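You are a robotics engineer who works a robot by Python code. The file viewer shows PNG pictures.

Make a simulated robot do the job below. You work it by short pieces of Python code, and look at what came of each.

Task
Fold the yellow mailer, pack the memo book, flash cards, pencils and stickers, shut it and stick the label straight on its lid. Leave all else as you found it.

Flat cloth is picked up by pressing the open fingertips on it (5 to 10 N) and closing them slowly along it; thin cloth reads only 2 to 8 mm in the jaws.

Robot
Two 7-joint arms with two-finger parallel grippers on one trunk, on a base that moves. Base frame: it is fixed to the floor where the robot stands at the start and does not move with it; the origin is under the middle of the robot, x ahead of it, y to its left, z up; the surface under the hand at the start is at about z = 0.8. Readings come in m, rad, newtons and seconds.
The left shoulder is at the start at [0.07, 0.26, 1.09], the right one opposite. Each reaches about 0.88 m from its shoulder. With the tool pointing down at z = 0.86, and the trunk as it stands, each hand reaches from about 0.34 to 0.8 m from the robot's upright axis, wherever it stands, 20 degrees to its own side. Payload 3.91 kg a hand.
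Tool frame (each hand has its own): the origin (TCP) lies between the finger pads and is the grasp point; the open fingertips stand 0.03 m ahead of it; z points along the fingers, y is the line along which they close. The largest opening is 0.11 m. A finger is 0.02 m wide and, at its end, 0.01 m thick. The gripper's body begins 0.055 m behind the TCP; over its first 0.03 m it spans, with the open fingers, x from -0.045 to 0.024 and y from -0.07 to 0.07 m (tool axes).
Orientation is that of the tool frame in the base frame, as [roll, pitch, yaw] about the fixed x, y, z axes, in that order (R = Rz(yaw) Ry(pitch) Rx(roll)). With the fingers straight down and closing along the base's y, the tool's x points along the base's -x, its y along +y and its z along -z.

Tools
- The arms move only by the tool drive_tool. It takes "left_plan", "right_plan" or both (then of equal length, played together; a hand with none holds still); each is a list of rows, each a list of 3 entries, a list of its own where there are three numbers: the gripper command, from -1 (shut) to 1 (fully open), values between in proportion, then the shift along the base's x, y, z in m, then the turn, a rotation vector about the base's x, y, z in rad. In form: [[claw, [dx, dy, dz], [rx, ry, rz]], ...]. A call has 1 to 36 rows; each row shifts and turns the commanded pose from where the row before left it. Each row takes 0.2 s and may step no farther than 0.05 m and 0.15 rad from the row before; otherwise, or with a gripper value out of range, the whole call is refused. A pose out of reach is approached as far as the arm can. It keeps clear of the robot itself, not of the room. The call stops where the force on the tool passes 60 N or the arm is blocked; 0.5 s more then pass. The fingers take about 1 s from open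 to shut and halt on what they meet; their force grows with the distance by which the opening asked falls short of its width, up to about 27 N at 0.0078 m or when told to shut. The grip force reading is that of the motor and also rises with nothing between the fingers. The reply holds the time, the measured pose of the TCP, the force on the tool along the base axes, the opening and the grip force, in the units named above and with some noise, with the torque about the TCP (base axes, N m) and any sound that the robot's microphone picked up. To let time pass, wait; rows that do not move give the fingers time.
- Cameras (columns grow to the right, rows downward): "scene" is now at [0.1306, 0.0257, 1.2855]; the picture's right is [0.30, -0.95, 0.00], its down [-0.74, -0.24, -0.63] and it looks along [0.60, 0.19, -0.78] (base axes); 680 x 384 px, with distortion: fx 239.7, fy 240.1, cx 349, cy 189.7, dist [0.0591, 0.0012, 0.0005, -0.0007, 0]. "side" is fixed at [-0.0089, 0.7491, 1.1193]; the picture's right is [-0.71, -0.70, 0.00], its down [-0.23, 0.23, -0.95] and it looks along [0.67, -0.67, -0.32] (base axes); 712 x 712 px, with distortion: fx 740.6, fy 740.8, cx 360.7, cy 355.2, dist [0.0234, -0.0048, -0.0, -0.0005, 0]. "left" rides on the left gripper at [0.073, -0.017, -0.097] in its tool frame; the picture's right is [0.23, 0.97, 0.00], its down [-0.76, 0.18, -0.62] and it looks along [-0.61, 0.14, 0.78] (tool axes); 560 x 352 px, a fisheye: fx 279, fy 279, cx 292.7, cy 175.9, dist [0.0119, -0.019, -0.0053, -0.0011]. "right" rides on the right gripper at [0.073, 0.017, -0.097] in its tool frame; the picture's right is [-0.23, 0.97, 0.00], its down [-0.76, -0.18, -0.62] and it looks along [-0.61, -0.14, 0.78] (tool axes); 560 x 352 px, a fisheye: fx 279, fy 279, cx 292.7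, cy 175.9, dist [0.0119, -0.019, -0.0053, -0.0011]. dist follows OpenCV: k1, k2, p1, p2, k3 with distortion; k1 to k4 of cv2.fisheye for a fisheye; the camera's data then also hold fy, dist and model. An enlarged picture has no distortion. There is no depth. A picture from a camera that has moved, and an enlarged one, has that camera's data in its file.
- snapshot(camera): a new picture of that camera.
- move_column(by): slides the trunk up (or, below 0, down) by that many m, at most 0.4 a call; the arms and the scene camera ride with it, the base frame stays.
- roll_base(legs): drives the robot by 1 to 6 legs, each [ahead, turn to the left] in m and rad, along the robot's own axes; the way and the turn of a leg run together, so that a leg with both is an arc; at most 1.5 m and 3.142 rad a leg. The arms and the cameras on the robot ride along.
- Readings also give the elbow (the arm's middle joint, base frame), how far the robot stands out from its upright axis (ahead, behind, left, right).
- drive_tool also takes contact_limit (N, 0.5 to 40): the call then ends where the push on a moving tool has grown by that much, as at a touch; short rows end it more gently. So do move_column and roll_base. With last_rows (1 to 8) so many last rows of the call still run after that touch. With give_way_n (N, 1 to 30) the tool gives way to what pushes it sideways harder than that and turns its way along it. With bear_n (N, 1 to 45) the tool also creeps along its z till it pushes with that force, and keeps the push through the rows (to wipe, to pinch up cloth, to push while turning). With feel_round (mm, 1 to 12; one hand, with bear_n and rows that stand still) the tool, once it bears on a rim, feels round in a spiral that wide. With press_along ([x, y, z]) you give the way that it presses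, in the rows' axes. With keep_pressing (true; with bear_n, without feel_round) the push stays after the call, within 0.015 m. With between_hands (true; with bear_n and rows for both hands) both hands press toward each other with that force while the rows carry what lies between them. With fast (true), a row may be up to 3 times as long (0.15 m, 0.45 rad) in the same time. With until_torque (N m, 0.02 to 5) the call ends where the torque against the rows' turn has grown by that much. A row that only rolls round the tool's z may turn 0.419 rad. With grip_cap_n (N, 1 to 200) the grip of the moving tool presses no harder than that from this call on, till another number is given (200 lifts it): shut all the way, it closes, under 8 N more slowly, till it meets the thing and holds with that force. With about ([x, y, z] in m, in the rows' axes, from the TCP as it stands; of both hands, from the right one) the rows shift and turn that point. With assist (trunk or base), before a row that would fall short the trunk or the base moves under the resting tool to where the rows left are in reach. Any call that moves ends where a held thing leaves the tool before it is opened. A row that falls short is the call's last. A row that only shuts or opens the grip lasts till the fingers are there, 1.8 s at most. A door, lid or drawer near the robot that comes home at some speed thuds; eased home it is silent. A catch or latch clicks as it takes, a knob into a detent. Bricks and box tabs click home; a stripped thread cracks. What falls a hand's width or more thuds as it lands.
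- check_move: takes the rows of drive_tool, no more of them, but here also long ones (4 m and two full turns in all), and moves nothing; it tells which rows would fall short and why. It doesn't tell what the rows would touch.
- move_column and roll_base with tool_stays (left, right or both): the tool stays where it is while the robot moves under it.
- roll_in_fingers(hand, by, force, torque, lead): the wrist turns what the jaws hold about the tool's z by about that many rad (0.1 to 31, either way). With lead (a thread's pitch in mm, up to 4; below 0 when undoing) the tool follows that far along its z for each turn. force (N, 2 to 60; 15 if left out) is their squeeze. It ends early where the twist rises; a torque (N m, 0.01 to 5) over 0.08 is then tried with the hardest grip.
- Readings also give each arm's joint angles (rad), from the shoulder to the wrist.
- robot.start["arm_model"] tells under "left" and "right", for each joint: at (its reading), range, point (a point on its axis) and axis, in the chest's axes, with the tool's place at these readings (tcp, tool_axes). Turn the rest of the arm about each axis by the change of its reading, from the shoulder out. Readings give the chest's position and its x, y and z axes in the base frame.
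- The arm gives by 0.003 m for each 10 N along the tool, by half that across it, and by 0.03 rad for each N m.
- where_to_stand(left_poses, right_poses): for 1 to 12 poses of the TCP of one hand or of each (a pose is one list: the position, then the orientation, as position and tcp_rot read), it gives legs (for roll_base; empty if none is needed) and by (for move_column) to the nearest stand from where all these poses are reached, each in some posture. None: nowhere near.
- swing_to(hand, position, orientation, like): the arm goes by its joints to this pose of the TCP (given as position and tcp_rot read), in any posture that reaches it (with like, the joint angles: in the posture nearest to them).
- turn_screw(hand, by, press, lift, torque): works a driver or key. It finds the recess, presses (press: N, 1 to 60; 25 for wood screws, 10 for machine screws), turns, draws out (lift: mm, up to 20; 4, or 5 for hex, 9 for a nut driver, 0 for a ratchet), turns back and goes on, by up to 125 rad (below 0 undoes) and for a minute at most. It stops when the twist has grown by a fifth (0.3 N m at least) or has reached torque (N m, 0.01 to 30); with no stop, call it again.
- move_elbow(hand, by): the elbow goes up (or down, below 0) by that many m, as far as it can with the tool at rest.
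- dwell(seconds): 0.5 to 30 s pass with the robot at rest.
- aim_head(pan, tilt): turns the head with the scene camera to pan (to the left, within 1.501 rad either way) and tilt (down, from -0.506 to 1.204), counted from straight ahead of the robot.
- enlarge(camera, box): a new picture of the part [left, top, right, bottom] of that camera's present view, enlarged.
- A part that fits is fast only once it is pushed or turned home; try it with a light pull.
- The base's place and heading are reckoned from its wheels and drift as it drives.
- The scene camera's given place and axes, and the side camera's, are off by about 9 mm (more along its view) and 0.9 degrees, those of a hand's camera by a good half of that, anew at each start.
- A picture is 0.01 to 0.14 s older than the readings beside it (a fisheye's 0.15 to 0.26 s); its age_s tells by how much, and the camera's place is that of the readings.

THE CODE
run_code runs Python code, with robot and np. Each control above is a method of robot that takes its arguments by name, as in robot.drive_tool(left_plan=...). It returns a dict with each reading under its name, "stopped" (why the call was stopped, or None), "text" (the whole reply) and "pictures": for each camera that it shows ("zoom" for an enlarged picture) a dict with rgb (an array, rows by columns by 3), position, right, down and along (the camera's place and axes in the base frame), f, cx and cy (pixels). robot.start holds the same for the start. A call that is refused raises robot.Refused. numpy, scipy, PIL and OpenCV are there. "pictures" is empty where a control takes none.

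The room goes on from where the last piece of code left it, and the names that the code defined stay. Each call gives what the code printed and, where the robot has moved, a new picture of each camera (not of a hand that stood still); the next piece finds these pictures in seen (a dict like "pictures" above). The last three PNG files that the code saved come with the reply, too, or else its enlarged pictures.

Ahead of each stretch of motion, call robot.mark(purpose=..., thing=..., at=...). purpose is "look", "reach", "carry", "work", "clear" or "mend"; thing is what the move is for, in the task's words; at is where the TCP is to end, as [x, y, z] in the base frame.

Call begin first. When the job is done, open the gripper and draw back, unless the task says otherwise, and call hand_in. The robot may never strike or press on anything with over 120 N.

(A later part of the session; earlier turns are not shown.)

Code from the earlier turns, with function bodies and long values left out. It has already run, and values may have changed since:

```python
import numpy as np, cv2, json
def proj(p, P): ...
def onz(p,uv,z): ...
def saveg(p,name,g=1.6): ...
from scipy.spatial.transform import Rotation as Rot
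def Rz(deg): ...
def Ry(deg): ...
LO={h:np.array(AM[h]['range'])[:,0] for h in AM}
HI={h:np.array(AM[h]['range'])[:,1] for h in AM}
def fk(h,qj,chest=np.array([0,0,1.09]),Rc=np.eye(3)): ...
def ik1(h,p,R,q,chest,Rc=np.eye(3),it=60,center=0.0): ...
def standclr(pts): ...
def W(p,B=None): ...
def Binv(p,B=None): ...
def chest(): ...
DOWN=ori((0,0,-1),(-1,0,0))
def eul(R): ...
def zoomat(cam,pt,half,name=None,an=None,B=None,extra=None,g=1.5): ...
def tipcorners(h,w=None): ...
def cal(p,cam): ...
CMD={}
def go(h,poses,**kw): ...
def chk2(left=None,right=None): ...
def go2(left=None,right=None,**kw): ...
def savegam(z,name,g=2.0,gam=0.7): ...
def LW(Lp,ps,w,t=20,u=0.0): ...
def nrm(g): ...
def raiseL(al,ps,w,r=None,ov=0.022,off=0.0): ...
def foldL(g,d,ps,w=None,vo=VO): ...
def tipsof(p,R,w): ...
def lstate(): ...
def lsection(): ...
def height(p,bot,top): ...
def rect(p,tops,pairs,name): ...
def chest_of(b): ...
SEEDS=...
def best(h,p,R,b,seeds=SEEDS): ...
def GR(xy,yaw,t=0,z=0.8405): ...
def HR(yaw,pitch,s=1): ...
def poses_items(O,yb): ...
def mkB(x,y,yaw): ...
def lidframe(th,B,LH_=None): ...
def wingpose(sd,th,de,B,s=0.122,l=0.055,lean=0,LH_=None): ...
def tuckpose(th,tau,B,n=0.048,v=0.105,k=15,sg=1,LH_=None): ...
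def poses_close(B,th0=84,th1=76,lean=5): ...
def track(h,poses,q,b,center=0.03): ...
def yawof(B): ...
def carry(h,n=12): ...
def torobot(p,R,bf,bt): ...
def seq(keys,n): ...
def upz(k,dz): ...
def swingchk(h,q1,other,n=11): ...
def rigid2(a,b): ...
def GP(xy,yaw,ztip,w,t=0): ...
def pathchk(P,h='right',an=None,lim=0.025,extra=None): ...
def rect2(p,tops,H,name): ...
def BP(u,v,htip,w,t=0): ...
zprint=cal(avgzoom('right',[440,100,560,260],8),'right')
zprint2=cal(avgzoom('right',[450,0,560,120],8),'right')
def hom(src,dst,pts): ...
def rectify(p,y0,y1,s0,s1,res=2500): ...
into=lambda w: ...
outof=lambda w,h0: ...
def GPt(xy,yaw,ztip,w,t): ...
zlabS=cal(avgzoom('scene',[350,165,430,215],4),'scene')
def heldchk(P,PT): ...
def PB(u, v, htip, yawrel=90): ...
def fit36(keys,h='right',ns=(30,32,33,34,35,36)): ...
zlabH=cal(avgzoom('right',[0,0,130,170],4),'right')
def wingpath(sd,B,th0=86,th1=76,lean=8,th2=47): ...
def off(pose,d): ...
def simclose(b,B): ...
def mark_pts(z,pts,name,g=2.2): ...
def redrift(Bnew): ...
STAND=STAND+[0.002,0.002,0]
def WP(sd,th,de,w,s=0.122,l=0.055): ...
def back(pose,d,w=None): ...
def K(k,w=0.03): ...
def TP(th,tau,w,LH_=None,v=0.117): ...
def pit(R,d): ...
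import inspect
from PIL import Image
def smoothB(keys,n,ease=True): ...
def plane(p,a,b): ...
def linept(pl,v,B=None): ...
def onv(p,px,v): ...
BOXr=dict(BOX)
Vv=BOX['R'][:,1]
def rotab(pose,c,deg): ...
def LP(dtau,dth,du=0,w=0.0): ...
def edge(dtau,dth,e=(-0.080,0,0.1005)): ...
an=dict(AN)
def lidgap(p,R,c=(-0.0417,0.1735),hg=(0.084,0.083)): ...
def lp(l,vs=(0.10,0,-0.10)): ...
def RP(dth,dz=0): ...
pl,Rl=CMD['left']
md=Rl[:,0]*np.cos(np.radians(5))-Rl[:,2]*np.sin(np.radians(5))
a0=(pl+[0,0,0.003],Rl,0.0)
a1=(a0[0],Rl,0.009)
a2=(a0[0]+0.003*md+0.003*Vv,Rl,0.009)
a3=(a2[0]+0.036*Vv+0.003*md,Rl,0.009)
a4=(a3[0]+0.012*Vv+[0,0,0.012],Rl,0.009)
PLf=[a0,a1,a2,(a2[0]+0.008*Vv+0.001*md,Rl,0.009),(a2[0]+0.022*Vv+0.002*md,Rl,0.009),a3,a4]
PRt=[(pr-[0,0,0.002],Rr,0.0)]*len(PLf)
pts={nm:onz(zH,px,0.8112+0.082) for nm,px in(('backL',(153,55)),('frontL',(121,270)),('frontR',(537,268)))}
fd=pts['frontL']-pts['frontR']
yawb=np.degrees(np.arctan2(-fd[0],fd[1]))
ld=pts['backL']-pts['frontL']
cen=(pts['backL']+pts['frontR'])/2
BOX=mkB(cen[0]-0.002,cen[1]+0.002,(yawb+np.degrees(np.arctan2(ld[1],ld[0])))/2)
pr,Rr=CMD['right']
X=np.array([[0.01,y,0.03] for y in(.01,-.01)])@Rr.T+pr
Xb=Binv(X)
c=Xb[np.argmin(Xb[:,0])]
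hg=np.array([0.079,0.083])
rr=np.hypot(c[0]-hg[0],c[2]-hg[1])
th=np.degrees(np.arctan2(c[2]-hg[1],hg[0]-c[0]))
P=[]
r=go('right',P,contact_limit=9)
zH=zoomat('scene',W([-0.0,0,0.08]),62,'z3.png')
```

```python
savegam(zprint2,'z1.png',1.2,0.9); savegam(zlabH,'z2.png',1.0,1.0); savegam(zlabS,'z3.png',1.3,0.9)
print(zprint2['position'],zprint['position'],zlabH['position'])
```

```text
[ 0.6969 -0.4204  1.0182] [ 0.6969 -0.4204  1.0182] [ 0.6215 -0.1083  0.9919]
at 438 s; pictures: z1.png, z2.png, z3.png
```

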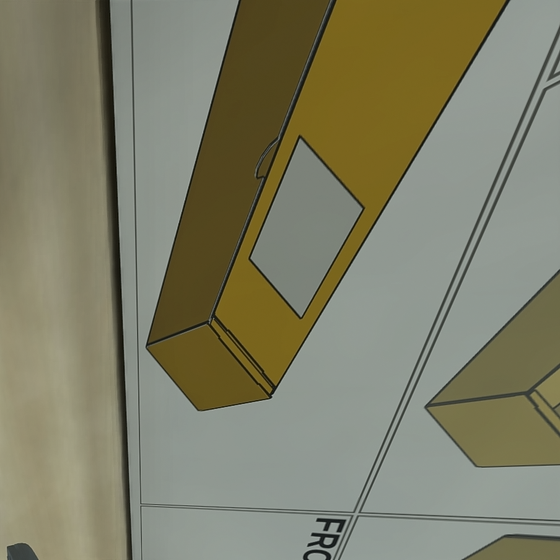

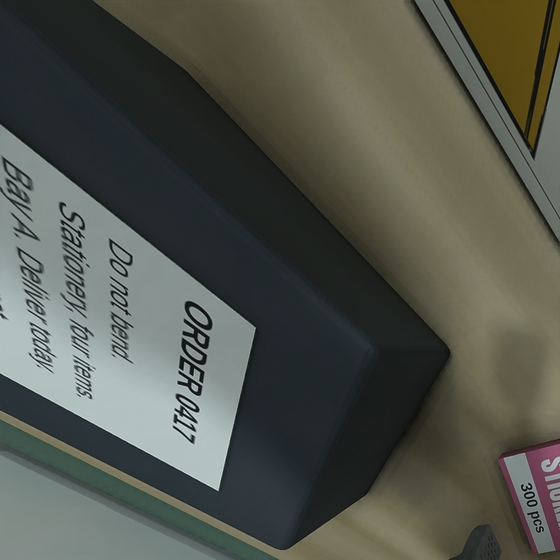

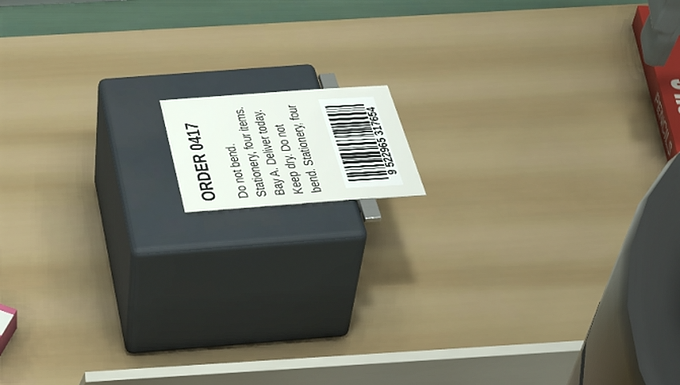

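```python
print(len(SEEDS))
import time
t1=time.time(); res=[]
def labpose(pitch,s,yaw=92.5,over=0.02):
    R=HR(yaw,pitch,s); d=np.array([np.cos(np.radians(92.5)),np.sin(np.radians(92.5)),0])
    tip=np.array([0.726,-0.298,0.8795])+over*d
    return tip-0.03*R[:,2],R
for b in [(-0.02,y,hd,cz) for y in(-0.1,-0.2,-0.3,-0.4) for hd in(0.4,0.7,1.0) for cz in(1.2,1.3)]:
    for s in(1,-1):
        p,R=labpose(15,s); o=best('right',p,R,b,SEEDS[:6])
        res.append((round(o[0],2),b,s,round(o[1],2),round(o[2],3),None if o[3] is None else o[3].round(2).tolist(),None if o[4] is None else o[4][3].round(2).tolist()))
res.sort(key=lambda a:-a[0])
for a in res[:14]: print(a)
print(time.time()-t1)
```

```text
6
(0.79, (-0.02, -0.4, 1.0, 1.3), -1, 0.72, 0.129, [0.41, 1.19, -1.39, 1.02, 0.74, 0.76, -0.1], [0.56, -0.61, 1.15])
(0.67, (-0.02, -0.4, 1.0, 1.3), 1, 0.51, 0.117, [0.02, 1.13, -0.53, 1.12, -0.03, 0.84, 2.49], [0.54, -0.64, 1.12])
(0.65, (-0.02, -0.4, 0.7, 1.2), -1, 0.93, 0.115, [1.05, 1.06, -1.63, 1.23, 0.16, 0.7, -0.32], [0.54, -0.68, 1.09])
(0.64, (-0.02, -0.4, 0.7, 1.3), -1, 0.84, 0.114, [0.83, 0.86, -1.48, 0.88, 0.19, 0.87, -0.42], [0.53, -0.63, 1.12])
(0.63, (-0.02, -0.4, 0.7, 1.2), 1, 0.37, 0.113, [0.88, 1.05, -1.28, 1.23, -0.13, 0.7, 2.63], [0.53, -0.68, 1.07])
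(0.62, (-0.02, -0.4, 0.7, 1.3), 1, 0.45, 0.112, [0.78, 0.86, -1.31, 0.89, -0.03, 0.87, 2.55], [0.52, -0.63, 1.11])
(0.56, (-0.02, -0.3, 1.0, 1.3), 1, 0.25, 0.106, [-0.21, 1.2, -0.56, 1.03, 0.38, 1.02, 2.75], [0.52, -0.57, 1.14])
(0.55, (-0.02, -0.4, 1.0, 1.2), -1, 0.62, 0.105, [0.96, 1.44, -1.95, 1.36, 0.73, 0.62, -0.07], [0.58, -0.63, 1.14])
(0.52, (-0.02, -0.3, 1.0, 1.2), -1, 0.22, 0.102, [0.99, 1.45, -2.33, 1.16, 1.25, 0.65, 0.22], [0.57, -0.55, 1.15])
(0.49, (-0.02, -0.4, 0.4, 1.2), -1, 0.75, 0.099, [1.22, 0.54, -1.82, 0.81, 0.19, 0.87, -0.22], [0.5, -0.64, 1.07])
(0.48, (-0.02, -0.4, 1.0, 1.2), 1, 0.21, 0.098, [-0.15, 1.39, -0.49, 1.42, 0.24, 0.7, 2.79], [0.56, -0.67, 1.11])
(0.47, (-0.02, -0.3, 1.0, 1.3), -1, 0.3, 0.097, [0.16, 1.15, -1.31, 0.74, 1.17, 0.91, 0.24], [0.54, -0.53, 1.12])
(0.44, (-0.02, -0.2, 1.0, 1.3), -1, 0.69, 0.094, [-0.46, 1.14, -0.17, 0.87, 0.06, 1.29, -0.65], [0.5, -0.5, 1.14])
(0.41, (-0.02, -0.3, 0.7, 1.3), -1, 0.85, 0.091, [0.71, 1.0, -1.44, 0.88, 0.3, 1.01, -0.37], [0.51, -0.59, 1.13])
3.1949822902679443
at 438 s; pictures: none, as the robot has not moved
```

```python
ps=cal(robot.snapshot(camera='side')['pictures']['side'],'side'); ph=cal(robot.snapshot(camera='scene')['pictures']['scene'],'scene'); plf=cal(robot.snapshot(camera='left')['pictures']['left'],'left')
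za=cal(robot.enlarge(camera='scene',box=[480,180,680,384])['pictures']['zoom'],'scene'); saveg(za,'z1.png',1.8)
zb=cal(robot.enlarge(camera='side',box=[480,0,712,560])['pictures']['zoom'],'side'); saveg(zb,'z2.png',1.8)
zc=cal(robot.enlarge(camera='left',box=[290,0,560,270])['pictures']['zoom'],'left'); saveg(zc,'z3.png',1.8)
print(za['rgb'].shape,zb['rgb'].shape,zc['rgb'].shape)
```

```text
(385, 680, 3) (712, 712, 3) (560, 560, 3)
at 438 s; pictures: z1.png, z2.png, z3.png
```

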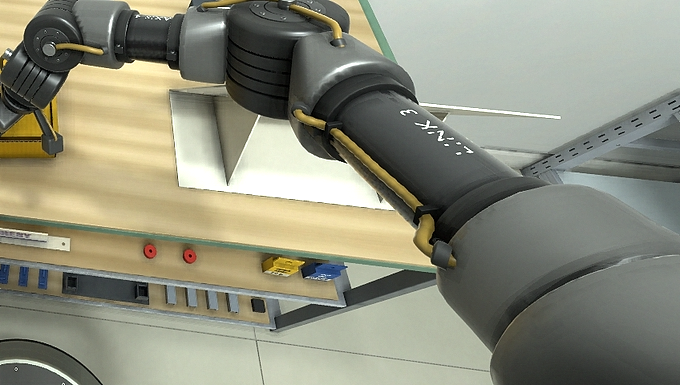

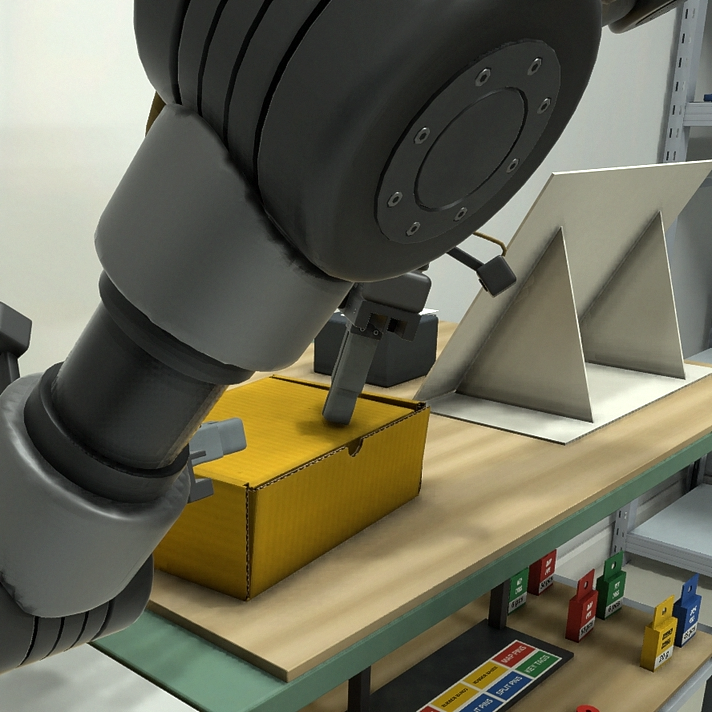

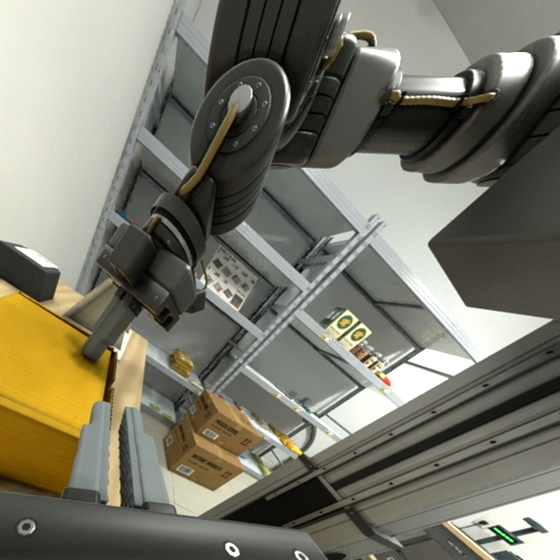

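```python
pls=[plane(za,(530,170),(679,100)),plane(zb,(688,5),(618,540)),plane(zc,(175,5),(85,275))]
for sel in([0,1],[0,2],[1,2]):
    A=np.array([pls[i][0] for i in sel]+[[0,0,1]]); b=np.array([pls[i][1] for i in sel]+[1.0]); print(sel,np.linalg.solve(A,b).round(2))
for px in((215,490),(165,467),(243,470),(163,438)): print(px,onz(zc,px,0.0).round(2))
print(onz(za,(275,328),0.05).round(2), onz(za,(380,210),0.81).round(3),onz(za,(560,118),1.071).round(3),onz(za,(180,186),0.81).round(3))
```

```text
[0, 1] [ 1.  -1.8  1. ]
[0, 2] [ 0.9  -1.59  1.  ]
[1, 2] [ 0.87 -1.48  1.  ]
(215, 490) [-1.03 -0.91  0.  ]
(165, 467) [-0.43 -0.86  0.  ]
(243, 470) [-1.7  -1.59  0.  ]
(163, 438) [-0.43 -1.28  0.  ]
[ 0.33 -0.58  0.05] [ 0.393 -0.454  0.81 ] [ 0.436 -0.547  1.071] [ 0.399 -0.122  0.81 ]
at 438 s; pictures: none, as the robot has not moved
```

```python
t1=time.time(); res=[]
for b in [(x,y,hd,cz) for x in(-0.03,) for y in(-0.25,-0.35,-0.45,-0.55) for hd in(0.8,1.1,1.35,1.6) for cz in(1.25,1.33,1.42)]:
    for s in(1,-1):
        p,R=labpose(15,s); o=best('right',p,R,b,SEEDS[:6])
        res.append((round(o[0],2),b,s,round(o[1],2),round(o[2],3),None if o[3] is None else o[3].round(2).tolist(),None if o[4] is None else o[4][3].round(2).tolist()))
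res.sort(key=lambda a:-a[0])
for a in res[:24]: print(a)
print(time.time()-t1)
```

```text
(1.05, (-0.03, -0.55, 0.8, 1.25), -1, 0.89, 0.155, [0.92, 0.8, -1.35, 0.93, -0.04, 0.67, -0.48], [0.55, -0.69, 1.08])
(1.04, (-0.03, -0.55, 0.8, 1.25), 1, 0.45, 0.154, [0.89, 0.79, -1.22, 0.92, -0.17, 0.67, 2.56], [0.54, -0.69, 1.08])
(1.03, (-0.03, -0.55, 1.1, 1.25), -1, 1.01, 0.153, [0.61, 1.22, -1.38, 1.18, 0.46, 0.57, -0.19], [0.58, -0.68, 1.12])
(0.97, (-0.03, -0.55, 1.1, 1.25), 1, 0.51, 0.147, [0.18, 1.1, -0.46, 1.2, -0.21, 0.6, 2.49], [0.56, -0.7, 1.08])
(0.97, (-0.03, -0.55, 1.1, 1.33), -1, 0.79, 0.147, [0.5, 1.0, -1.3, 0.82, 0.53, 0.73, -0.18], [0.56, -0.64, 1.13])
(0.91, (-0.03, -0.55, 1.1, 1.33), 1, 0.67, 0.141, [0.3, 0.94, -0.58, 0.88, -0.25, 0.77, 2.33], [0.54, -0.66, 1.11])
(0.86, (-0.03, -0.55, 1.35, 1.33), -1, 0.83, 0.136, [-0.33, 1.01, -0.08, 1.0, -0.02, 0.82, -0.66], [0.54, -0.64, 1.13])
(0.83, (-0.03, -0.55, 1.35, 1.25), -1, 0.34, 0.133, [0.26, 1.39, -1.57, 1.1, 1.13, 0.39, 0.2], [0.6, -0.59, 1.16])
(0.79, (-0.03, -0.45, 0.8, 1.25), -1, 1.04, 0.129, [0.88, 1.01, -1.51, 1.08, 0.22, 0.72, -0.33], [0.55, -0.67, 1.11])
(0.77, (-0.03, -0.45, 0.8, 1.25), 1, 0.35, 0.127, [0.78, 1.01, -1.27, 1.09, -0.0, 0.73, 2.65], [0.54, -0.67, 1.1])
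(0.76, (-0.03, -0.45, 1.1, 1.25), -1, 0.62, 0.126, [0.52, 1.34, -1.58, 1.17, 0.84, 0.61, -0.0], [0.58, -0.62, 1.15])
(0.75, (-0.03, -0.45, 1.1, 1.33), 1, 0.48, 0.125, [0.02, 1.07, -0.54, 0.98, 0.04, 0.88, 2.52], [0.54, -0.63, 1.13])
(0.72, (-0.03, -0.45, 1.1, 1.33), -1, 0.6, 0.122, [0.32, 1.08, -1.33, 0.79, 0.87, 0.78, 0.03], [0.55, -0.59, 1.14])
(0.7, (-0.03, -0.45, 1.1, 1.25), 1, 0.25, 0.12, [-0.15, 1.27, -0.5, 1.27, 0.25, 0.73, 2.76], [0.56, -0.66, 1.12])
(0.68, (-0.03, -0.45, 1.35, 1.33), -1, 0.55, 0.118, [-0.6, 1.01, 0.0, 0.99, 0.23, 0.97, -0.51], [0.53, -0.6, 1.15])
(0.67, (-0.03, -0.55, 1.6, 1.33), -1, 0.4, 0.117, [-0.75, 0.9, 0.18, 0.92, 0.35, 0.94, -0.4], [0.53, -0.6, 1.14])
(0.65, (-0.03, -0.45, 0.8, 1.33), 1, 0.41, 0.115, [0.72, 0.81, -1.27, 0.72, 0.05, 0.92, 2.59], [0.52, -0.62, 1.12])
(0.65, (-0.03, -0.45, 0.8, 1.33), -1, 0.68, 0.115, [0.73, 0.81, -1.33, 0.72, 0.14, 0.92, -0.48], [0.52, -0.62, 1.12])
(0.62, (-0.03, -0.55, 1.35, 1.33), 1, 0.24, 0.112, [0.16, 1.06, -1.44, 0.55, 1.23, 0.54, -2.74], [0.55, -0.57, 1.12])
(0.61, (-0.03, -0.35, 1.1, 1.33), 1, 0.23, 0.111, [-0.21, 1.11, -0.54, 0.9, 0.42, 1.05, 2.77], [0.52, -0.57, 1.14])
(0.6, (-0.03, -0.35, 1.1, 1.25), -1, 0.23, 0.11, [0.21, 1.35, -1.53, 0.98, 1.24, 0.66, 0.25], [0.57, -0.55, 1.14])
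(0.57, (-0.03, -0.55, 0.8, 1.33), 1, 0.36, 0.107, [0.86, 0.54, -1.27, 0.39, -0.1, 0.96, 2.49], [0.51, -0.61, 1.12])
(0.57, (-0.03, -0.55, 0.8, 1.33), -1, 0.37, 0.107, [0.86, 0.54, -1.35, 0.4, 0.04, 0.95, -0.53], [0.51, -0.61, 1.11])
(0.55, (-0.03, -0.35, 1.1, 1.33), -1, 0.88, 0.105, [-0.28, 1.07, -0.21, 0.93, -0.11, 1.05, -0.77], [0.52, -0.57, 1.14])
7.8321099281311035
at 438 s; pictures: none, as the robot has not moved
```

```python
zc=cal(robot.enlarge(camera='left',box=[330,90,510,270])['pictures']['zoom'],'left')
im=np.clip(zc['rgb']*1.6,0,255).astype(np.uint8).copy()
for c,col in(((-0.03,-0.5),(255,0,0)),((-0.05,-0.2),(0,200,0))):
    X=np.array([[c[0]+0.29*np.cos(a),c[1]+0.29*np.sin(a),0] for a in np.linspace(0,6.283,60)])
    for uv in proj(zc,X): cv2.circle(im,(int(uv[0]),int(uv[1])),2,col,-1)
Image.fromarray(im).save('z1.png')
im=np.clip(ph['rgb']*1.6,0,255).astype(np.uint8).copy()
for c,col in(((-0.03,-0.5),(255,0,0)),((-0.0743,0.1121),(0,200,0))):
    X=np.array([[c[0]+0.284*np.cos(a),c[1]+0.284*np.sin(a),0.25] for a in np.linspace(0,6.283,60)])
    for uv in proj(ph,X): cv2.circle(im,(int(uv[0]),int(uv[1])),1,col,-1)
Image.fromarray(im).resize((1360,768)).save('z2.png')
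```

```text
at 438 s; pictures: z1.png, z2.png
```

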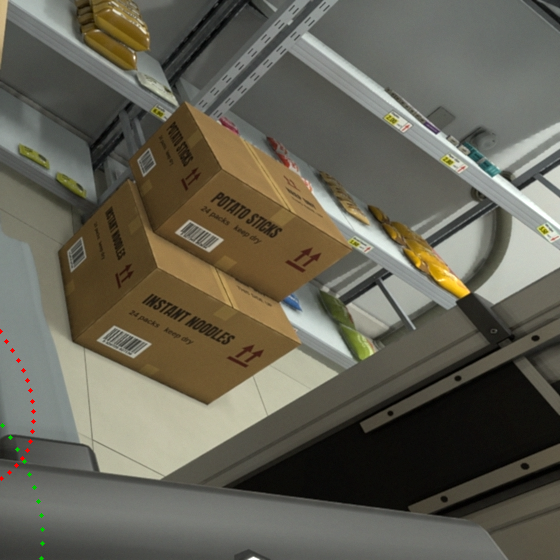

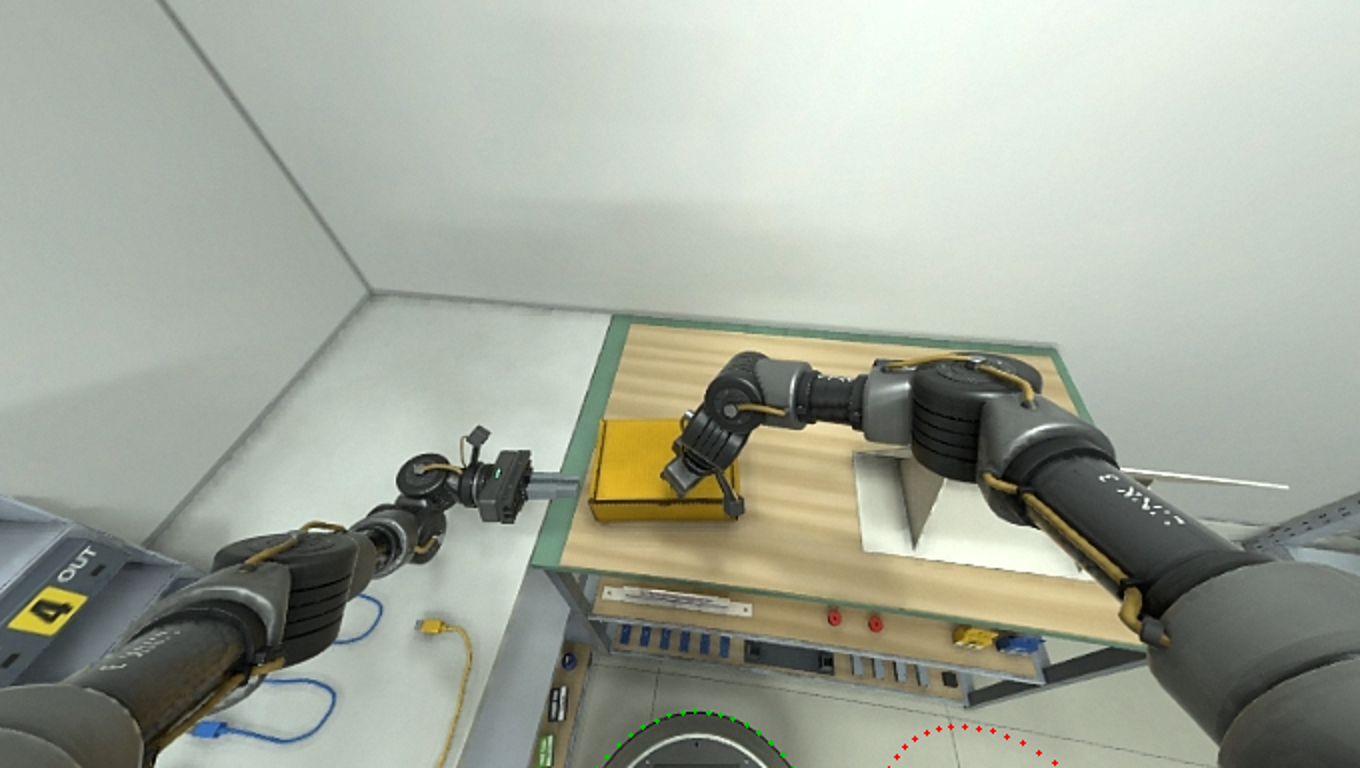

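```python
yb=yawof(BOX); print(yb)
def placepose(pitch,s,hz=0.02):
    R=HR(yb,pitch,s); tip=W([-0.058+0.02,-0.0205,0.083+hz]); return tip-0.03*R[:,2],R
for s in(1,-1):
    p,R=placepose(15,s); print(s,R[:,0].round(2),R[:,1].round(2))
    g=GP(W([0.04,-0.0205,0])[:2],-45,0.895,0,20)
    print(robot.where_to_stand(right_poses=[[p.tolist(),eul(R).tolist() if hasattr(eul(R),'tolist') else eul(R)]] if False else [list(map(float,np.r_[p,Rot.from_matrix(R).as_euler('xyz')]))],left_poses=[list(map(float,np.r_[g[0],Rot.from_matrix(g[1]).as_euler('xyz')]))]))
res=[]
for b in [(x,y,hd,cz) for x in(-0.05,-0.15) for y in(-0.2,-0.1,0.0,0.1) for hd in(0.2,0.5,0.8,1.1) for cz in(1.25,)]:
    ol=max((best('left',*GP(W([0.04,-0.0205,0])[:2],yw,0.895,0,t)[:2],b,SEEDS[:3])+(yw,t) for yw,t in((-45,20),(-20,40))),key=lambda o:o[0])
    for s in(1,-1):
        p,R=placepose(15,s); o=best('right',p,R,b,SEEDS[:6])
        res.append((round(min(o[1],ol[1]),2),b,s,round(o[1],2),round(o[2],3),None if o[3] is None else o[3].round(2).tolist(),None if o[4] is None else o[4][3].round(2).tolist(),round(ol[1],2),ol[-2:]))
res.sort(key=lambda a:-a[0])
for a in res[:24]: print(a)
```

```text
6.259412406826106
1 [-0.11  0.99 -0.  ] [0.26 0.03 0.97]
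{'stopped': None, 'text': 'legs: [[0.0, -1.571], [0.075, 0.0], [0.0, 1.571]]\nby: -0.2', 'legs': [[0.0, -1.571], [0.075, 0.0], [0.0, 1.571]], 'by': -0.2, 'pictures': {}}
-1 [ 0.11 -0.99 -0.  ] [-0.26 -0.03 -0.97]
{'stopped': None, 'text': 'legs: []\nby: -0.2', 'legs': [], 'by': -0.2, 'pictures': {}}
(0.31, (-0.15, -0.1, 0.5, 1.25), -1, 0.31, 0.126, [1.16, -0.03, -1.79, 1.27, -0.28, -1.7, 0.63], [0.32, -0.09, 1.09], 0.36, (-20, 40))
(0.31, (-0.15, 0.1, 0.2, 1.25), 1, 0.31, 0.134, [1.25, 0.09, -1.96, 1.66, -0.46, -1.7, -2.27], [0.32, -0.08, 1.12], 0.55, (-20, 40))
(0.31, (-0.15, 0.1, 0.2, 1.25), -1, 0.31, 0.145, [1.33, 0.04, -2.26, 1.67, 0.38, -1.7, 0.33], [0.32, -0.06, 1.14], 0.55, (-20, 40))
(0.29, (-0.15, -0.1, 0.5, 1.25), 1, 0.29, 0.151, [1.15, -0.11, -1.65, 1.13, -1.0, -1.68, -1.92], [0.3, -0.07, 1.1], 0.36, (-20, 40))
(0.26, (-0.15, 0.0, 0.2, 1.25), -1, 0.26, 0.155, [1.2, -0.14, -2.03, 1.35, 0.19, -1.6, 0.29], [0.29, -0.1, 1.1], 0.75, (-20, 40))
(0.24, (-0.15, 0.0, 0.2, 1.25), 1, 0.24, 0.16, [1.21, -0.16, -1.9, 1.32, -0.51, -1.59, -2.29], [0.29, -0.08, 1.11], 0.75, (-20, 40))
(0.18, (-0.05, 0.1, 0.2, 1.25), 1, 0.18, 0.353, [0.1, -0.22, -1.04, 1.78, 1.29, -0.4, 1.11], [0.1, -0.02, 0.89], 0.6, (-20, 40))
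(0.17, (-0.15, 0.0, 0.5, 1.25), -1, 0.17, 0.353, [0.33, -0.22, -0.76, 1.52, 1.29, -0.44, -1.88], [0.11, -0.04, 0.91], 0.24, (-20, 40))
(0.16, (-0.05, 0.1, 0.5, 1.25), 1, 0.16, 0.325, [-0.05, -0.17, -0.8, 2.02, 1.31, -0.29, 0.99], [0.1, -0.02, 0.88], 0.31, (-20, 40))
(0.15, (-0.05, 0.1, 0.5, 1.25), -1, 0.15, 0.325, [-0.05, -0.17, -0.8, 2.02, 1.32, -0.29, -2.15], [0.1, -0.02, 0.88], 0.31, (-20, 40))
(0.14, (-0.15, 0.0, 0.5, 1.25), 1, 0.14, 0.096, [1.08, 0.21, -1.65, 1.62, -0.66, -1.87, -2.24], [0.35, -0.08, 1.07], 0.24, (-20, 40))
(0.12, (-0.05, 0.0, 0.2, 1.25), -1, 0.12, 0.094, [1.22, -0.24, -2.2, 1.54, 0.4, -1.89, 0.25], [0.37, -0.06, 1.11], 0.71, (-20, 40))
(0.09, (-0.05, 0.0, 0.8, 1.25), 1, 0.11, 0.285, [-0.01, -0.29, -0.59, 1.95, 1.36, -0.16, 0.98], [0.11, -0.03, 0.89], 0.09, (-20, 40))
(0.09, (-0.05, 0.0, 0.8, 1.25), -1, 0.1, 0.284, [-0.0, -0.28, -0.6, 1.95, 1.37, -0.16, -2.16], [0.11, -0.03, 0.89], 0.09, (-20, 40))
(0.08, (-0.05, 0.0, 0.2, 1.25), 1, 0.08, 0.102, [1.0, -0.2, -1.68, 1.48, -0.89, -1.93, -2.12], [0.35, -0.08, 1.05], 0.71, (-20, 40))
(0.06, (-0.05, -0.1, 0.5, 1.25), -1, 0.06, 0.068, [1.13, -0.12, -1.95, 1.42, 0.12, -1.95, 0.38], [0.39, -0.07, 1.08], 0.68, (-20, 40))
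(0.06, (-0.05, 0.0, 0.5, 1.25), 1, 0.06, 0.313, [0.11, -0.34, -0.84, 1.67, 1.36, -0.24, 1.1], [0.12, -0.04, 0.91], 0.51, (-20, 40))
(0.05, (-0.05, 0.0, 0.5, 1.25), -1, 0.05, 0.316, [0.1, -0.36, -0.82, 1.68, 1.33, -0.22, -2.05], [0.11, -0.03, 0.91], 0.51, (-20, 40))
(0.05, (-0.15, 0.1, 0.5, 1.25), 1, 0.17, 0.353, [0.19, -0.03, -0.73, 1.86, 1.3, -0.52, 1.16], [0.1, -0.02, 0.88], 0.05, (-20, 40))
(0.05, (-0.15, 0.1, 0.5, 1.25), -1, 0.24, 0.353, [0.09, -0.17, -0.52, 1.88, 1.08, -0.44, -2.05], [0.05, 0.0, 0.88], 0.05, (-20, 40))
(0.04, (-0.05, -0.2, 0.8, 1.25), 1, 0.04, 0.063, [1.1, 0.0, -1.77, 1.3, 0.03, -1.97, -2.72], [0.4, -0.07, 1.07], 0.21, (-20, 40))
(0.04, (-0.05, -0.2, 0.8, 1.25), -1, 0.04, 0.062, [1.08, 0.0, -1.7, 1.3, -0.11, -1.97, 0.52], [0.4, -0.07, 1.07], 0.21, (-20, 40))
(0.04, (-0.05, 0.1, 0.2, 1.25), -1, 0.04, 0.353, [-0.09, -0.36, -0.79, 1.82, 0.98, -0.27, -2.14], [0.03, 0.01, 0.9], 0.6, (-20, 40))
(0.03, (-0.15, -0.2, 0.5, 1.25), 1, 0.03, 0.22, [1.09, -0.37, -1.81, 0.62, 0.1, -1.39, -2.89], [0.22, -0.11, 1.09], 0.31, (-20, 40))
at 438 s; pictures: scene, side
```

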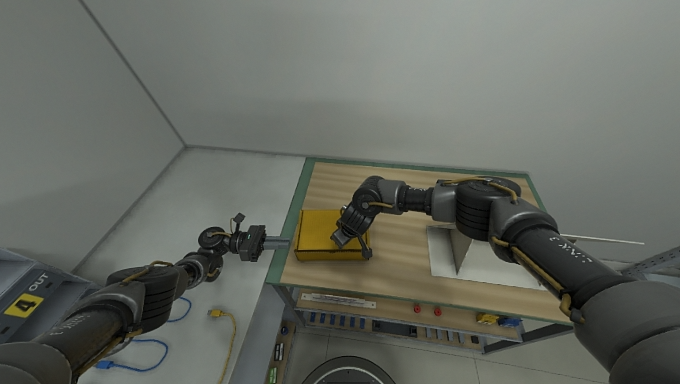

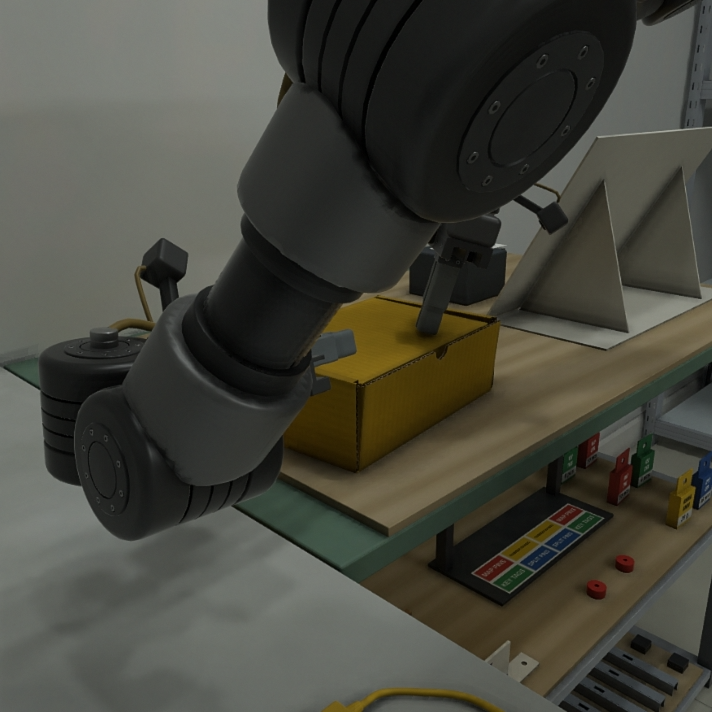

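```python
def labR(yaw,pitch,s,psi):
    R=HR(yaw,pitch,s); n=R[:,1]*np.sign(R[2,1]); return Rot.from_rotvec(np.radians(psi)*n).as_matrix()@R
def placepose(pitch,s,psi=0,hz=0.02):
    R=labR(yb,pitch,s,psi); tip=W([-0.058+0.018,-0.0205,0.083+hz]); return tip-0.03*R[:,2],R
def labpose(pitch,s,psi=0,over=0.018):
    R=labR(92.5,pitch,s,psi); d=np.array([np.cos(np.radians(92.5)),np.sin(np.radians(92.5)),0])
    tip=np.array([0.726,-0.298,0.8795])+over*d
    return tip-0.03*R[:,2],R
def allsol(h,p,R,b,seeds):
    ch,Rc=chest_of(b); out=[]
    for s in seeds:
        e,q,pts=ik1(h,p,R,s,ch,Rc,it=35,center=0.05)
        if e<3e-3: out.append((float(min(np.minimum(q-LO[h],HI[h]-q).min(),1.57-abs(q[5]))),standclr(pts),q,pts))
    return out
SD=[np.array(a) for a in([1.2,0.1,-2.0,1.5,0.2,-1.2,0.3],[0.3,0,-0.6,1.6,1.0,-0.4,-1.9],[0.7,0.1,-1.2,1.5,0.5,-0.9,-0.8])]
t1=time.time()
for psi in(0,20,35):
    res=[]
    for b in [(x,y,hd,cz) for x in(-0.1,-0.18,-0.26) for y in(-0.08,0.02,0.12) for hd in(-0.1,0.15,0.4) for cz in(1.15,1.27)]:
        p,R=placepose(15,-1,psi); o=allsol('right',p,R,b,SD)
        o=[a for a in o if a[1]>0.11]
        if not o: continue
        o=max(o,key=lambda a:a[0])
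        ol=best('left',*GP(W([0.04,-0.0205,0])[:2],-25,0.895,0,40)[:2],b,SEEDS[:2])
        res.append((round(min(o[0],ol[1]),2),b,round(o[0],2),round(o[1],3),o[2].round(2).tolist(),o[3][3].round(2).tolist(),round(ol[1],2)))
    res.sort(key=lambda a:-a[0]); print('psi',psi)
    for a in res[:7]: print(a)
    res=[]
    for b in [(x,y,hd,cz) for x in(-0.04,) for y in(-0.35,-0.45,-0.55) for hd in(0.6,0.9,1.2) for cz in(1.15,1.27)]:
        p,R=labpose(15,-1,psi); o=best('right',p,R,b,SEEDS[:4])
        res.append((round(o[0],2),b,round(o[1],2),round(o[2],3),None if o[3] is None else o[3].round(2).tolist(),None if o[4] is None else o[4][3].round(2).tolist()))
    res.sort(key=lambda a:-a[0]); print(' pick')
    for a in res[:5]: print(a)
print(time.time()-t1)
```

```text
psi 0
(0.3, (-0.26, 0.12, 0.15, 1.15), 0.39, 0.312, [0.96, 0.09, -1.45, 1.46, 1.06, -1.18, -1.13], [0.16, -0.08, 0.94], 0.3)
(0.27, (-0.1, 0.12, 0.4, 1.27), 0.27, 0.354, [0.02, -0.13, -0.73, 1.89, 1.15, -0.39, -2.0], [0.07, -0.02, 0.9], 0.32)
(0.27, (-0.26, 0.12, -0.1, 1.15), 0.27, 0.281, [1.31, -0.13, -1.78, 1.26, 0.01, -1.19, 0.15], [0.15, -0.1, 1.05], 0.59)
(0.22, (-0.18, 0.12, -0.1, 1.15), 0.22, 0.306, [0.94, -0.18, -1.62, 1.44, 1.18, -1.19, -1.23], [0.17, -0.08, 0.93], 0.5)
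(0.22, (-0.26, 0.02, 0.15, 1.15), 0.22, 0.324, [0.98, -0.18, -1.41, 1.11, 0.91, -1.11, -1.0], [0.14, -0.08, 0.95], 0.52)
(0.22, (-0.26, 0.02, 0.15, 1.27), 0.22, 0.275, [1.15, -0.18, -1.96, 0.93, 0.18, -1.18, 0.24], [0.16, -0.08, 1.11], 0.38)
(0.21, (-0.18, 0.12, -0.1, 1.27), 0.21, 0.338, [0.71, -0.19, -1.56, 1.18, 0.98, -0.85, -1.05], [0.11, -0.07, 0.99], 0.77)
 pick
(1.12, (-0.04, -0.55, 0.9, 1.15), 1.23, 0.162, [0.98, 1.11, -1.3, 1.27, -0.08, 0.54, -0.36], [0.57, -0.73, 1.05])
(1.02, (-0.04, -0.55, 0.9, 1.27), 0.88, 0.152, [0.82, 0.9, -1.32, 0.91, 0.09, 0.71, -0.42], [0.55, -0.68, 1.1])
(0.91, (-0.04, -0.55, 1.2, 1.27), 0.7, 0.141, [0.47, 1.25, -1.44, 1.04, 0.76, 0.58, 0.01], [0.58, -0.64, 1.14])
(0.89, (-0.04, -0.55, 0.6, 1.15), 0.81, 0.139, [1.22, 0.58, -1.46, 0.85, -0.23, 0.68, -0.45], [0.53, -0.7, 1.04])
(0.83, (-0.04, -0.45, 0.6, 1.15), 1.04, 0.133, [1.17, 0.83, -1.45, 1.07, -0.2, 0.71, -0.45], [0.52, -0.69, 1.04])
psi 20
(0.54, (-0.18, 0.12, 0.15, 1.15), 0.54, 0.283, [0.76, 0.3, -1.27, 1.9, 0.66, -1.03, -1.01], [0.2, -0.17, 0.89], 0.56)
(0.53, (-0.18, 0.12, 0.15, 1.27), 0.69, 0.279, [0.63, 0.29, -1.35, 1.63, 0.69, -0.72, -0.92], [0.16, -0.17, 0.97], 0.53)
(0.51, (-0.26, 0.02, 0.15, 1.15), 0.51, 0.211, [1.36, 0.11, -1.84, 1.41, 0.13, -0.99, 0.17], [0.21, -0.18, 1.06], 0.52)
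(0.49, (-0.1, 0.12, -0.1, 1.27), 0.49, 0.284, [0.61, 0.09, -1.52, 1.63, 0.73, -0.72, -1.02], [0.16, -0.17, 0.96], 0.7)
(0.47, (-0.1, 0.12, 0.15, 1.27), 0.47, 0.301, [0.14, 0.07, -0.86, 1.86, 0.57, -0.6, -1.52], [0.08, -0.12, 0.9], 0.67)
(0.46, (-0.18, 0.02, 0.15, 1.15), 0.46, 0.274, [0.84, 0.05, -1.35, 1.63, 0.74, -1.03, -1.02], [0.21, -0.17, 0.9], 0.62)
(0.46, (-0.18, 0.12, -0.1, 1.15), 0.46, 0.196, [1.42, 0.06, -2.01, 1.67, 0.27, -1.04, 0.14], [0.24, -0.18, 1.08], 0.5)
 pick
(0.56, (-0.04, -0.55, 0.9, 1.15), 0.67, 0.106, [1.19, 0.89, -1.52, 0.71, -0.28, 1.19, -0.48], [0.57, -0.64, 1.05])
(0.47, (-0.04, -0.45, 1.2, 1.27), 0.57, 0.097, [0.29, 1.17, -0.79, 0.6, -0.34, 1.44, -0.82], [0.57, -0.54, 1.12])
(0.44, (-0.04, -0.35, 1.2, 1.27), 0.4, 0.094, [-0.04, 1.2, -0.57, 0.55, -0.11, 1.61, -0.69], [0.56, -0.49, 1.11])
(0.42, (-0.04, -0.55, 1.2, 1.27), 0.39, 0.092, [0.67, 1.03, -1.07, 0.42, -0.43, 1.39, -0.83], [0.57, -0.55, 1.11])
(0.34, (-0.04, -0.55, 1.2, 1.15), 0.9, 0.084, [0.71, 1.37, -1.35, 1.0, 0.44, 1.11, 0.01], [0.59, -0.64, 1.07])
psi 35
(0.66, (-0.1, 0.12, 0.15, 1.27), 0.66, 0.233, [0.53, 0.44, -1.33, 1.86, 0.49, -0.57, -0.87], [0.21, -0.23, 0.97], 0.67)
(0.6, (-0.1, 0.12, -0.1, 1.27), 0.6, 0.247, [0.59, 0.2, -1.32, 1.66, 0.23, -0.48, -0.82], [0.15, -0.21, 0.96], 0.7)
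(0.59, (-0.1, 0.02, 0.15, 1.27), 0.59, 0.229, [0.6, 0.19, -1.4, 1.64, 0.56, -0.61, -0.89], [0.23, -0.23, 0.96], 0.81)
(0.58, (-0.18, 0.02, 0.15, 1.15), 0.58, 0.238, [0.77, 0.18, -1.11, 1.7, 0.14, -0.78, -0.71], [0.2, -0.23, 0.89], 0.62)
(0.56, (-0.1, -0.08, 0.4, 1.15), 0.56, 0.194, [0.77, 0.16, -1.38, 1.83, 0.9, -1.01, -1.13], [0.32, -0.22, 0.88], 0.67)
(0.56, (-0.1, -0.08, 0.4, 1.27), 0.56, 0.185, [0.63, 0.16, -1.43, 1.56, 0.81, -0.7, -0.94], [0.29, -0.23, 0.97], 0.68)
(0.56, (-0.1, 0.02, 0.15, 1.15), 0.59, 0.233, [0.72, 0.19, -1.3, 1.91, 0.49, -0.93, -0.93], [0.27, -0.23, 0.87], 0.56)
 pick
(-0.03, (-0.04, -0.45, 0.9, 1.15), 0, 0, None, None)
(-0.12, (-0.04, -0.45, 1.2, 1.15), 0.29, 0.038, [0.83, 1.32, -1.38, 0.63, -0.33, 1.71, -0.68], [0.6, -0.52, 1.07])
(-0.12, (-0.04, -0.45, 1.2, 1.27), 0, 0, None, None)
(-0.12, (-0.04, -0.55, 0.9, 1.15), 0, 0, None, None)
(-0.14, (-0.04, -0.35, 1.2, 1.27), 0, 0, None, None)
10.239506721496582
at 438 s; pictures: none, as the robot has not moved
```

```python
BPICK=(-0.045,-0.50,0.85,1.20); PSI=4
pg,Rg=labpose(15,-1,PSI)
o=best('right',pg,Rg,BPICK,[np.array([1.0,1.1,-1.35,1.2,0,0.6,-0.4])]); print(o[:4],o[4][3]); qg=o[3]
Rpre=labR(92.5,20,-1,PSI); ppre=pg+np.array([0.0,-0.075,0.10])
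w_,out=track('right',seq([(pg,Rg),(ppre,Rpre)],8),qg,BPICK); print(w_,out[-1]); qpreR=out[-1][0]
ch,Rc=chest(); bnow=(ch[0],ch[1],0.114,ch[2])
print('pre-grasp posture now',fk('right',qpreR,ch,Rc)[0])
# left travel posture
BPL=(-0.20,0.10,0.10,1.20)
gt=GP(W([0.04,-0.0205,0])[:2],-30,0.895,0,40)
for sd in([0.9,0.5,-1.2,1.0,0,-0.2,0.3],[1.2,0.6,-1.8,1.2,0,0,0.8]):
    o=best('left',gt[0],gt[1],BPL,[np.array(sd)]); print('tack',np.round(o[:2],2),o[3].round(2),o[4][3].round(2))
    chp,Rcp=chest_of(BPL); ptr=chp+Rcp@np.array([0.42,0.20,-0.19])
    w_,out=track('left',seq([(gt[0],gt[1]),(gt[0]+[-0.03,0.02,0.08],gt[1]),(ptr,gt[1])],14),o[3],BPL); print(w_,out[-1][0].round(2),(Rcp.T@(out[-1][1]-chp)).round(2))
```

```text
(0.8140934234990608, 1.023054753014123, 0.1314093423499061, array([ 0.9511,  1.0255, -1.3745,  1.058 , -0.0324,  0.7779, -0.4046])) [ 0.5495 -0.6839  1.0759]
[1.056 0.138 0.   ] (array([ 1.0958,  1.3087, -1.3266,  1.3493, -0.3074,  0.7248, -0.4071]), array([ 0.5422, -0.7679,  1.1486]), 0.19830775549383764)
pre-grasp posture now [ 0.5797 -0.3197  1.2155]
tack [1.16 0.41] [ 1.11  0.15 -0.78  1.07 -1.06 -0.69  1.2 ] [0.19 0.44 1.05]
[0.    1.    0.086] [ 2.27  0.69 -2.57  2.51 -0.37 -0.53  2.32] [0.32 0.49 0.18]
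tack [1.83 0.64] [ 1.41  0.25 -1.5   1.14 -0.83 -0.28  1.67] [0.21 0.47 1.14]
[0.    1.    0.086] [ 2.27  0.69 -2.57  2.51 -0.37 -0.53  2.32] [0.32 0.49 0.18]
at 438 s; pictures: none, as the robot has not moved
```

```python
chp,Rcp=chest_of(BPL)
for pr_ in([0.48,0.20,-0.24],[0.47,0.15,-0.25],[0.5,0.12,-0.22]):
    ptr=chp+Rcp@np.array(pr_)
    for sd in([0.9,0.4,-1.2,1.8,0,-0.2,0.8],[0.6,0.3,-0.9,1.8,-0.5,-0.5,0.5]):
        e,q,pts=ik1('left',ptr,gt[1],np.array(sd),chp,Rcp,it=40,center=0.02)
        print(pr_,round(e,4),q.round(2),'elb',(Rcp.T@(pts[3]-chp)).round(2),'wr',(Rcp.T@(pts[5]-chp)).round(2))
```

```text
[0.48, 0.2, -0.24] 0.0 [ 1.4   0.9  -1.46  2.37 -1.09 -0.57  2.23] elb [ 0.33  0.54 -0.04] wr [ 0.38  0.27 -0.09]
[0.48, 0.2, -0.24] 0.0 [ 1.11  0.84 -1.01  2.37 -1.4  -0.56  2.24] elb [ 0.32  0.52 -0.11] wr [ 0.38  0.27 -0.09]
[0.47, 0.15, -0.25] 0.0 [ 1.46  0.72 -1.58  2.39 -1.14 -0.69  2.43] elb [ 0.37  0.49 -0.03] wr [ 0.37  0.22 -0.1 ]
[0.47, 0.15, -0.25] 0.0 [ 1.24  0.69 -1.24  2.39 -1.41 -0.67  2.45] elb [ 0.37  0.48 -0.09] wr [ 0.37  0.22 -0.1 ]
[0.5, 0.12, -0.22] 0.0 [ 1.51  0.62 -1.49  2.29 -1.23 -0.6   2.48] elb [ 0.4   0.46 -0.02] wr [ 0.4   0.19 -0.07]
[0.5, 0.12, -0.22] 0.0 [ 1.38  0.6  -1.3   2.29 -1.39 -0.6   2.48] elb [ 0.39  0.45 -0.05] wr [ 0.4   0.19 -0.07]
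at 438 s; pictures: none, as the robot has not moved
```

```python
ch,Rc=chest()
for q in([0.3,0.2,-0.6,1.75,-0.2,-0.6,0.3],[0.35,0.25,-0.7,1.7,0,-0.3,0.0],[0.4,0.25,-0.8,1.6,0.3,0.3,-0.3],[0.4,0.25,-0.8,1.6,-0.3,-0.3,0.3],[0.5,0.3,-1.0,1.6,-0.5,0.0,0.3],[0.5,0.3,-1.0,1.6,0.5,0.0,0.3]):
    t_,Rt,pts,_=fk('left',np.array(q),ch,Rc)
    print(q,'tcp',(Rc.T@(t_-ch)).round(2),'z',(Rc.T@Rt[:,2]).round(2),'x',(Rc.T@Rt[:,0]).round(2),'elb',(Rc.T@(pts[3]-ch)).round(2),'wr',(Rc.T@(pts[5]-ch)).round(2))
```

```text
[0.3, 0.2, -0.6, 1.75, -0.2, -0.6, 0.3] tcp [ 0.59  0.03 -0.35] z [ 0.78 -0.55 -0.32] x [-0.19  0.27 -0.94] elb [ 0.21  0.32 -0.35] wr [ 0.44  0.13 -0.29]
[0.35, 0.25, -0.7, 1.7, 0, -0.3, 0.0] tcp [ 0.61  0.03 -0.31] z [ 0.82 -0.57 -0.04] x [ 0.2   0.35 -0.92] elb [ 0.22  0.33 -0.34] wr [ 0.46  0.14 -0.3 ]
[0.4, 0.25, -0.8, 1.6, 0.3, 0.3, -0.3] tcp [ 0.61  0.04 -0.21] z [ 0.69 -0.52  0.51] x [ 0.71  0.33 -0.63] elb [ 0.23  0.33 -0.33] wr [ 0.47  0.14 -0.31]
[0.4, 0.25, -0.8, 1.6, -0.3, -0.3, 0.3] tcp [ 0.56 -0.04 -0.38] z [ 0.59 -0.76 -0.26] x [-0.    0.32 -0.95] elb [ 0.23  0.33 -0.33] wr [ 0.45  0.11 -0.33]
[0.5, 0.3, -1.0, 1.6, -0.5, 0.0, 0.3] tcp [ 0.46 -0.09 -0.38] z [ 0.19 -0.96 -0.2 ] x [ 0.2   0.24 -0.95] elb [ 0.26  0.35 -0.32] wr [ 0.43  0.09 -0.34]
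[0.5, 0.3, -1.0, 1.6, 0.5, 0.0, 0.3] tcp [ 0.63  0.04 -0.24] z [ 0.83 -0.47  0.32] x [ 0.36  0.01 -0.93] elb [ 0.26  0.35 -0.32] wr [ 0.47  0.13 -0.3 ]
at 438 s; pictures: none, as the robot has not moved
```

```python
RL=Rz(yb)@Ry(-25)@DOWN@Rz(180)
chp,Rcp=chest_of(BPL)
ptack=W([0.042,-0.0205,0.083+0.004])-0.03*RL[:,2]
for sd in([1.2,0.3,-1.4,1.1,-0.8,-0.3,-1.7],[0.9,0.2,-0.6,1.1,-0.6,-0.7,-2.3]):
    e,q,pts=ik1('left',ptack,RL,np.array(sd),chp,Rcp,it=40,center=0.02); print(round(e,4),q.round(2),pts[3].round(2))
    ptr=chp+Rcp@np.array([0.48,0.17,-0.29])
    w_,out=track('left',seq([(ptack,RL),(ptack+[-0.03,0.02,0.06],RL),(ptr,RL)],14),q,BPL); print(w_,out[-1][0].round(2),(Rcp.T@(out[-1][1]-chp)).round(2))
```

```text
0.0 [ 1.43 -0.09 -1.24  0.6  -1.24 -0.61 -1.08] [0.22 0.34 1.16]
[0.028 1.    0.   ] [ 1.78  0.36 -2.06  2.22 -1.23 -0.51  0.27] [0.43 0.37 0.06]
0.0 [ 1.08 -0.15 -0.36  0.84 -0.9  -1.45 -1.86] [0.19 0.33 1.05]
[0.    1.    0.115] [ 0.28  0.06 -0.35  2.24  0.   -2.01 -2.78] [ 0.2   0.27 -0.36]
at 438 s; pictures: none, as the robot has not moved
```

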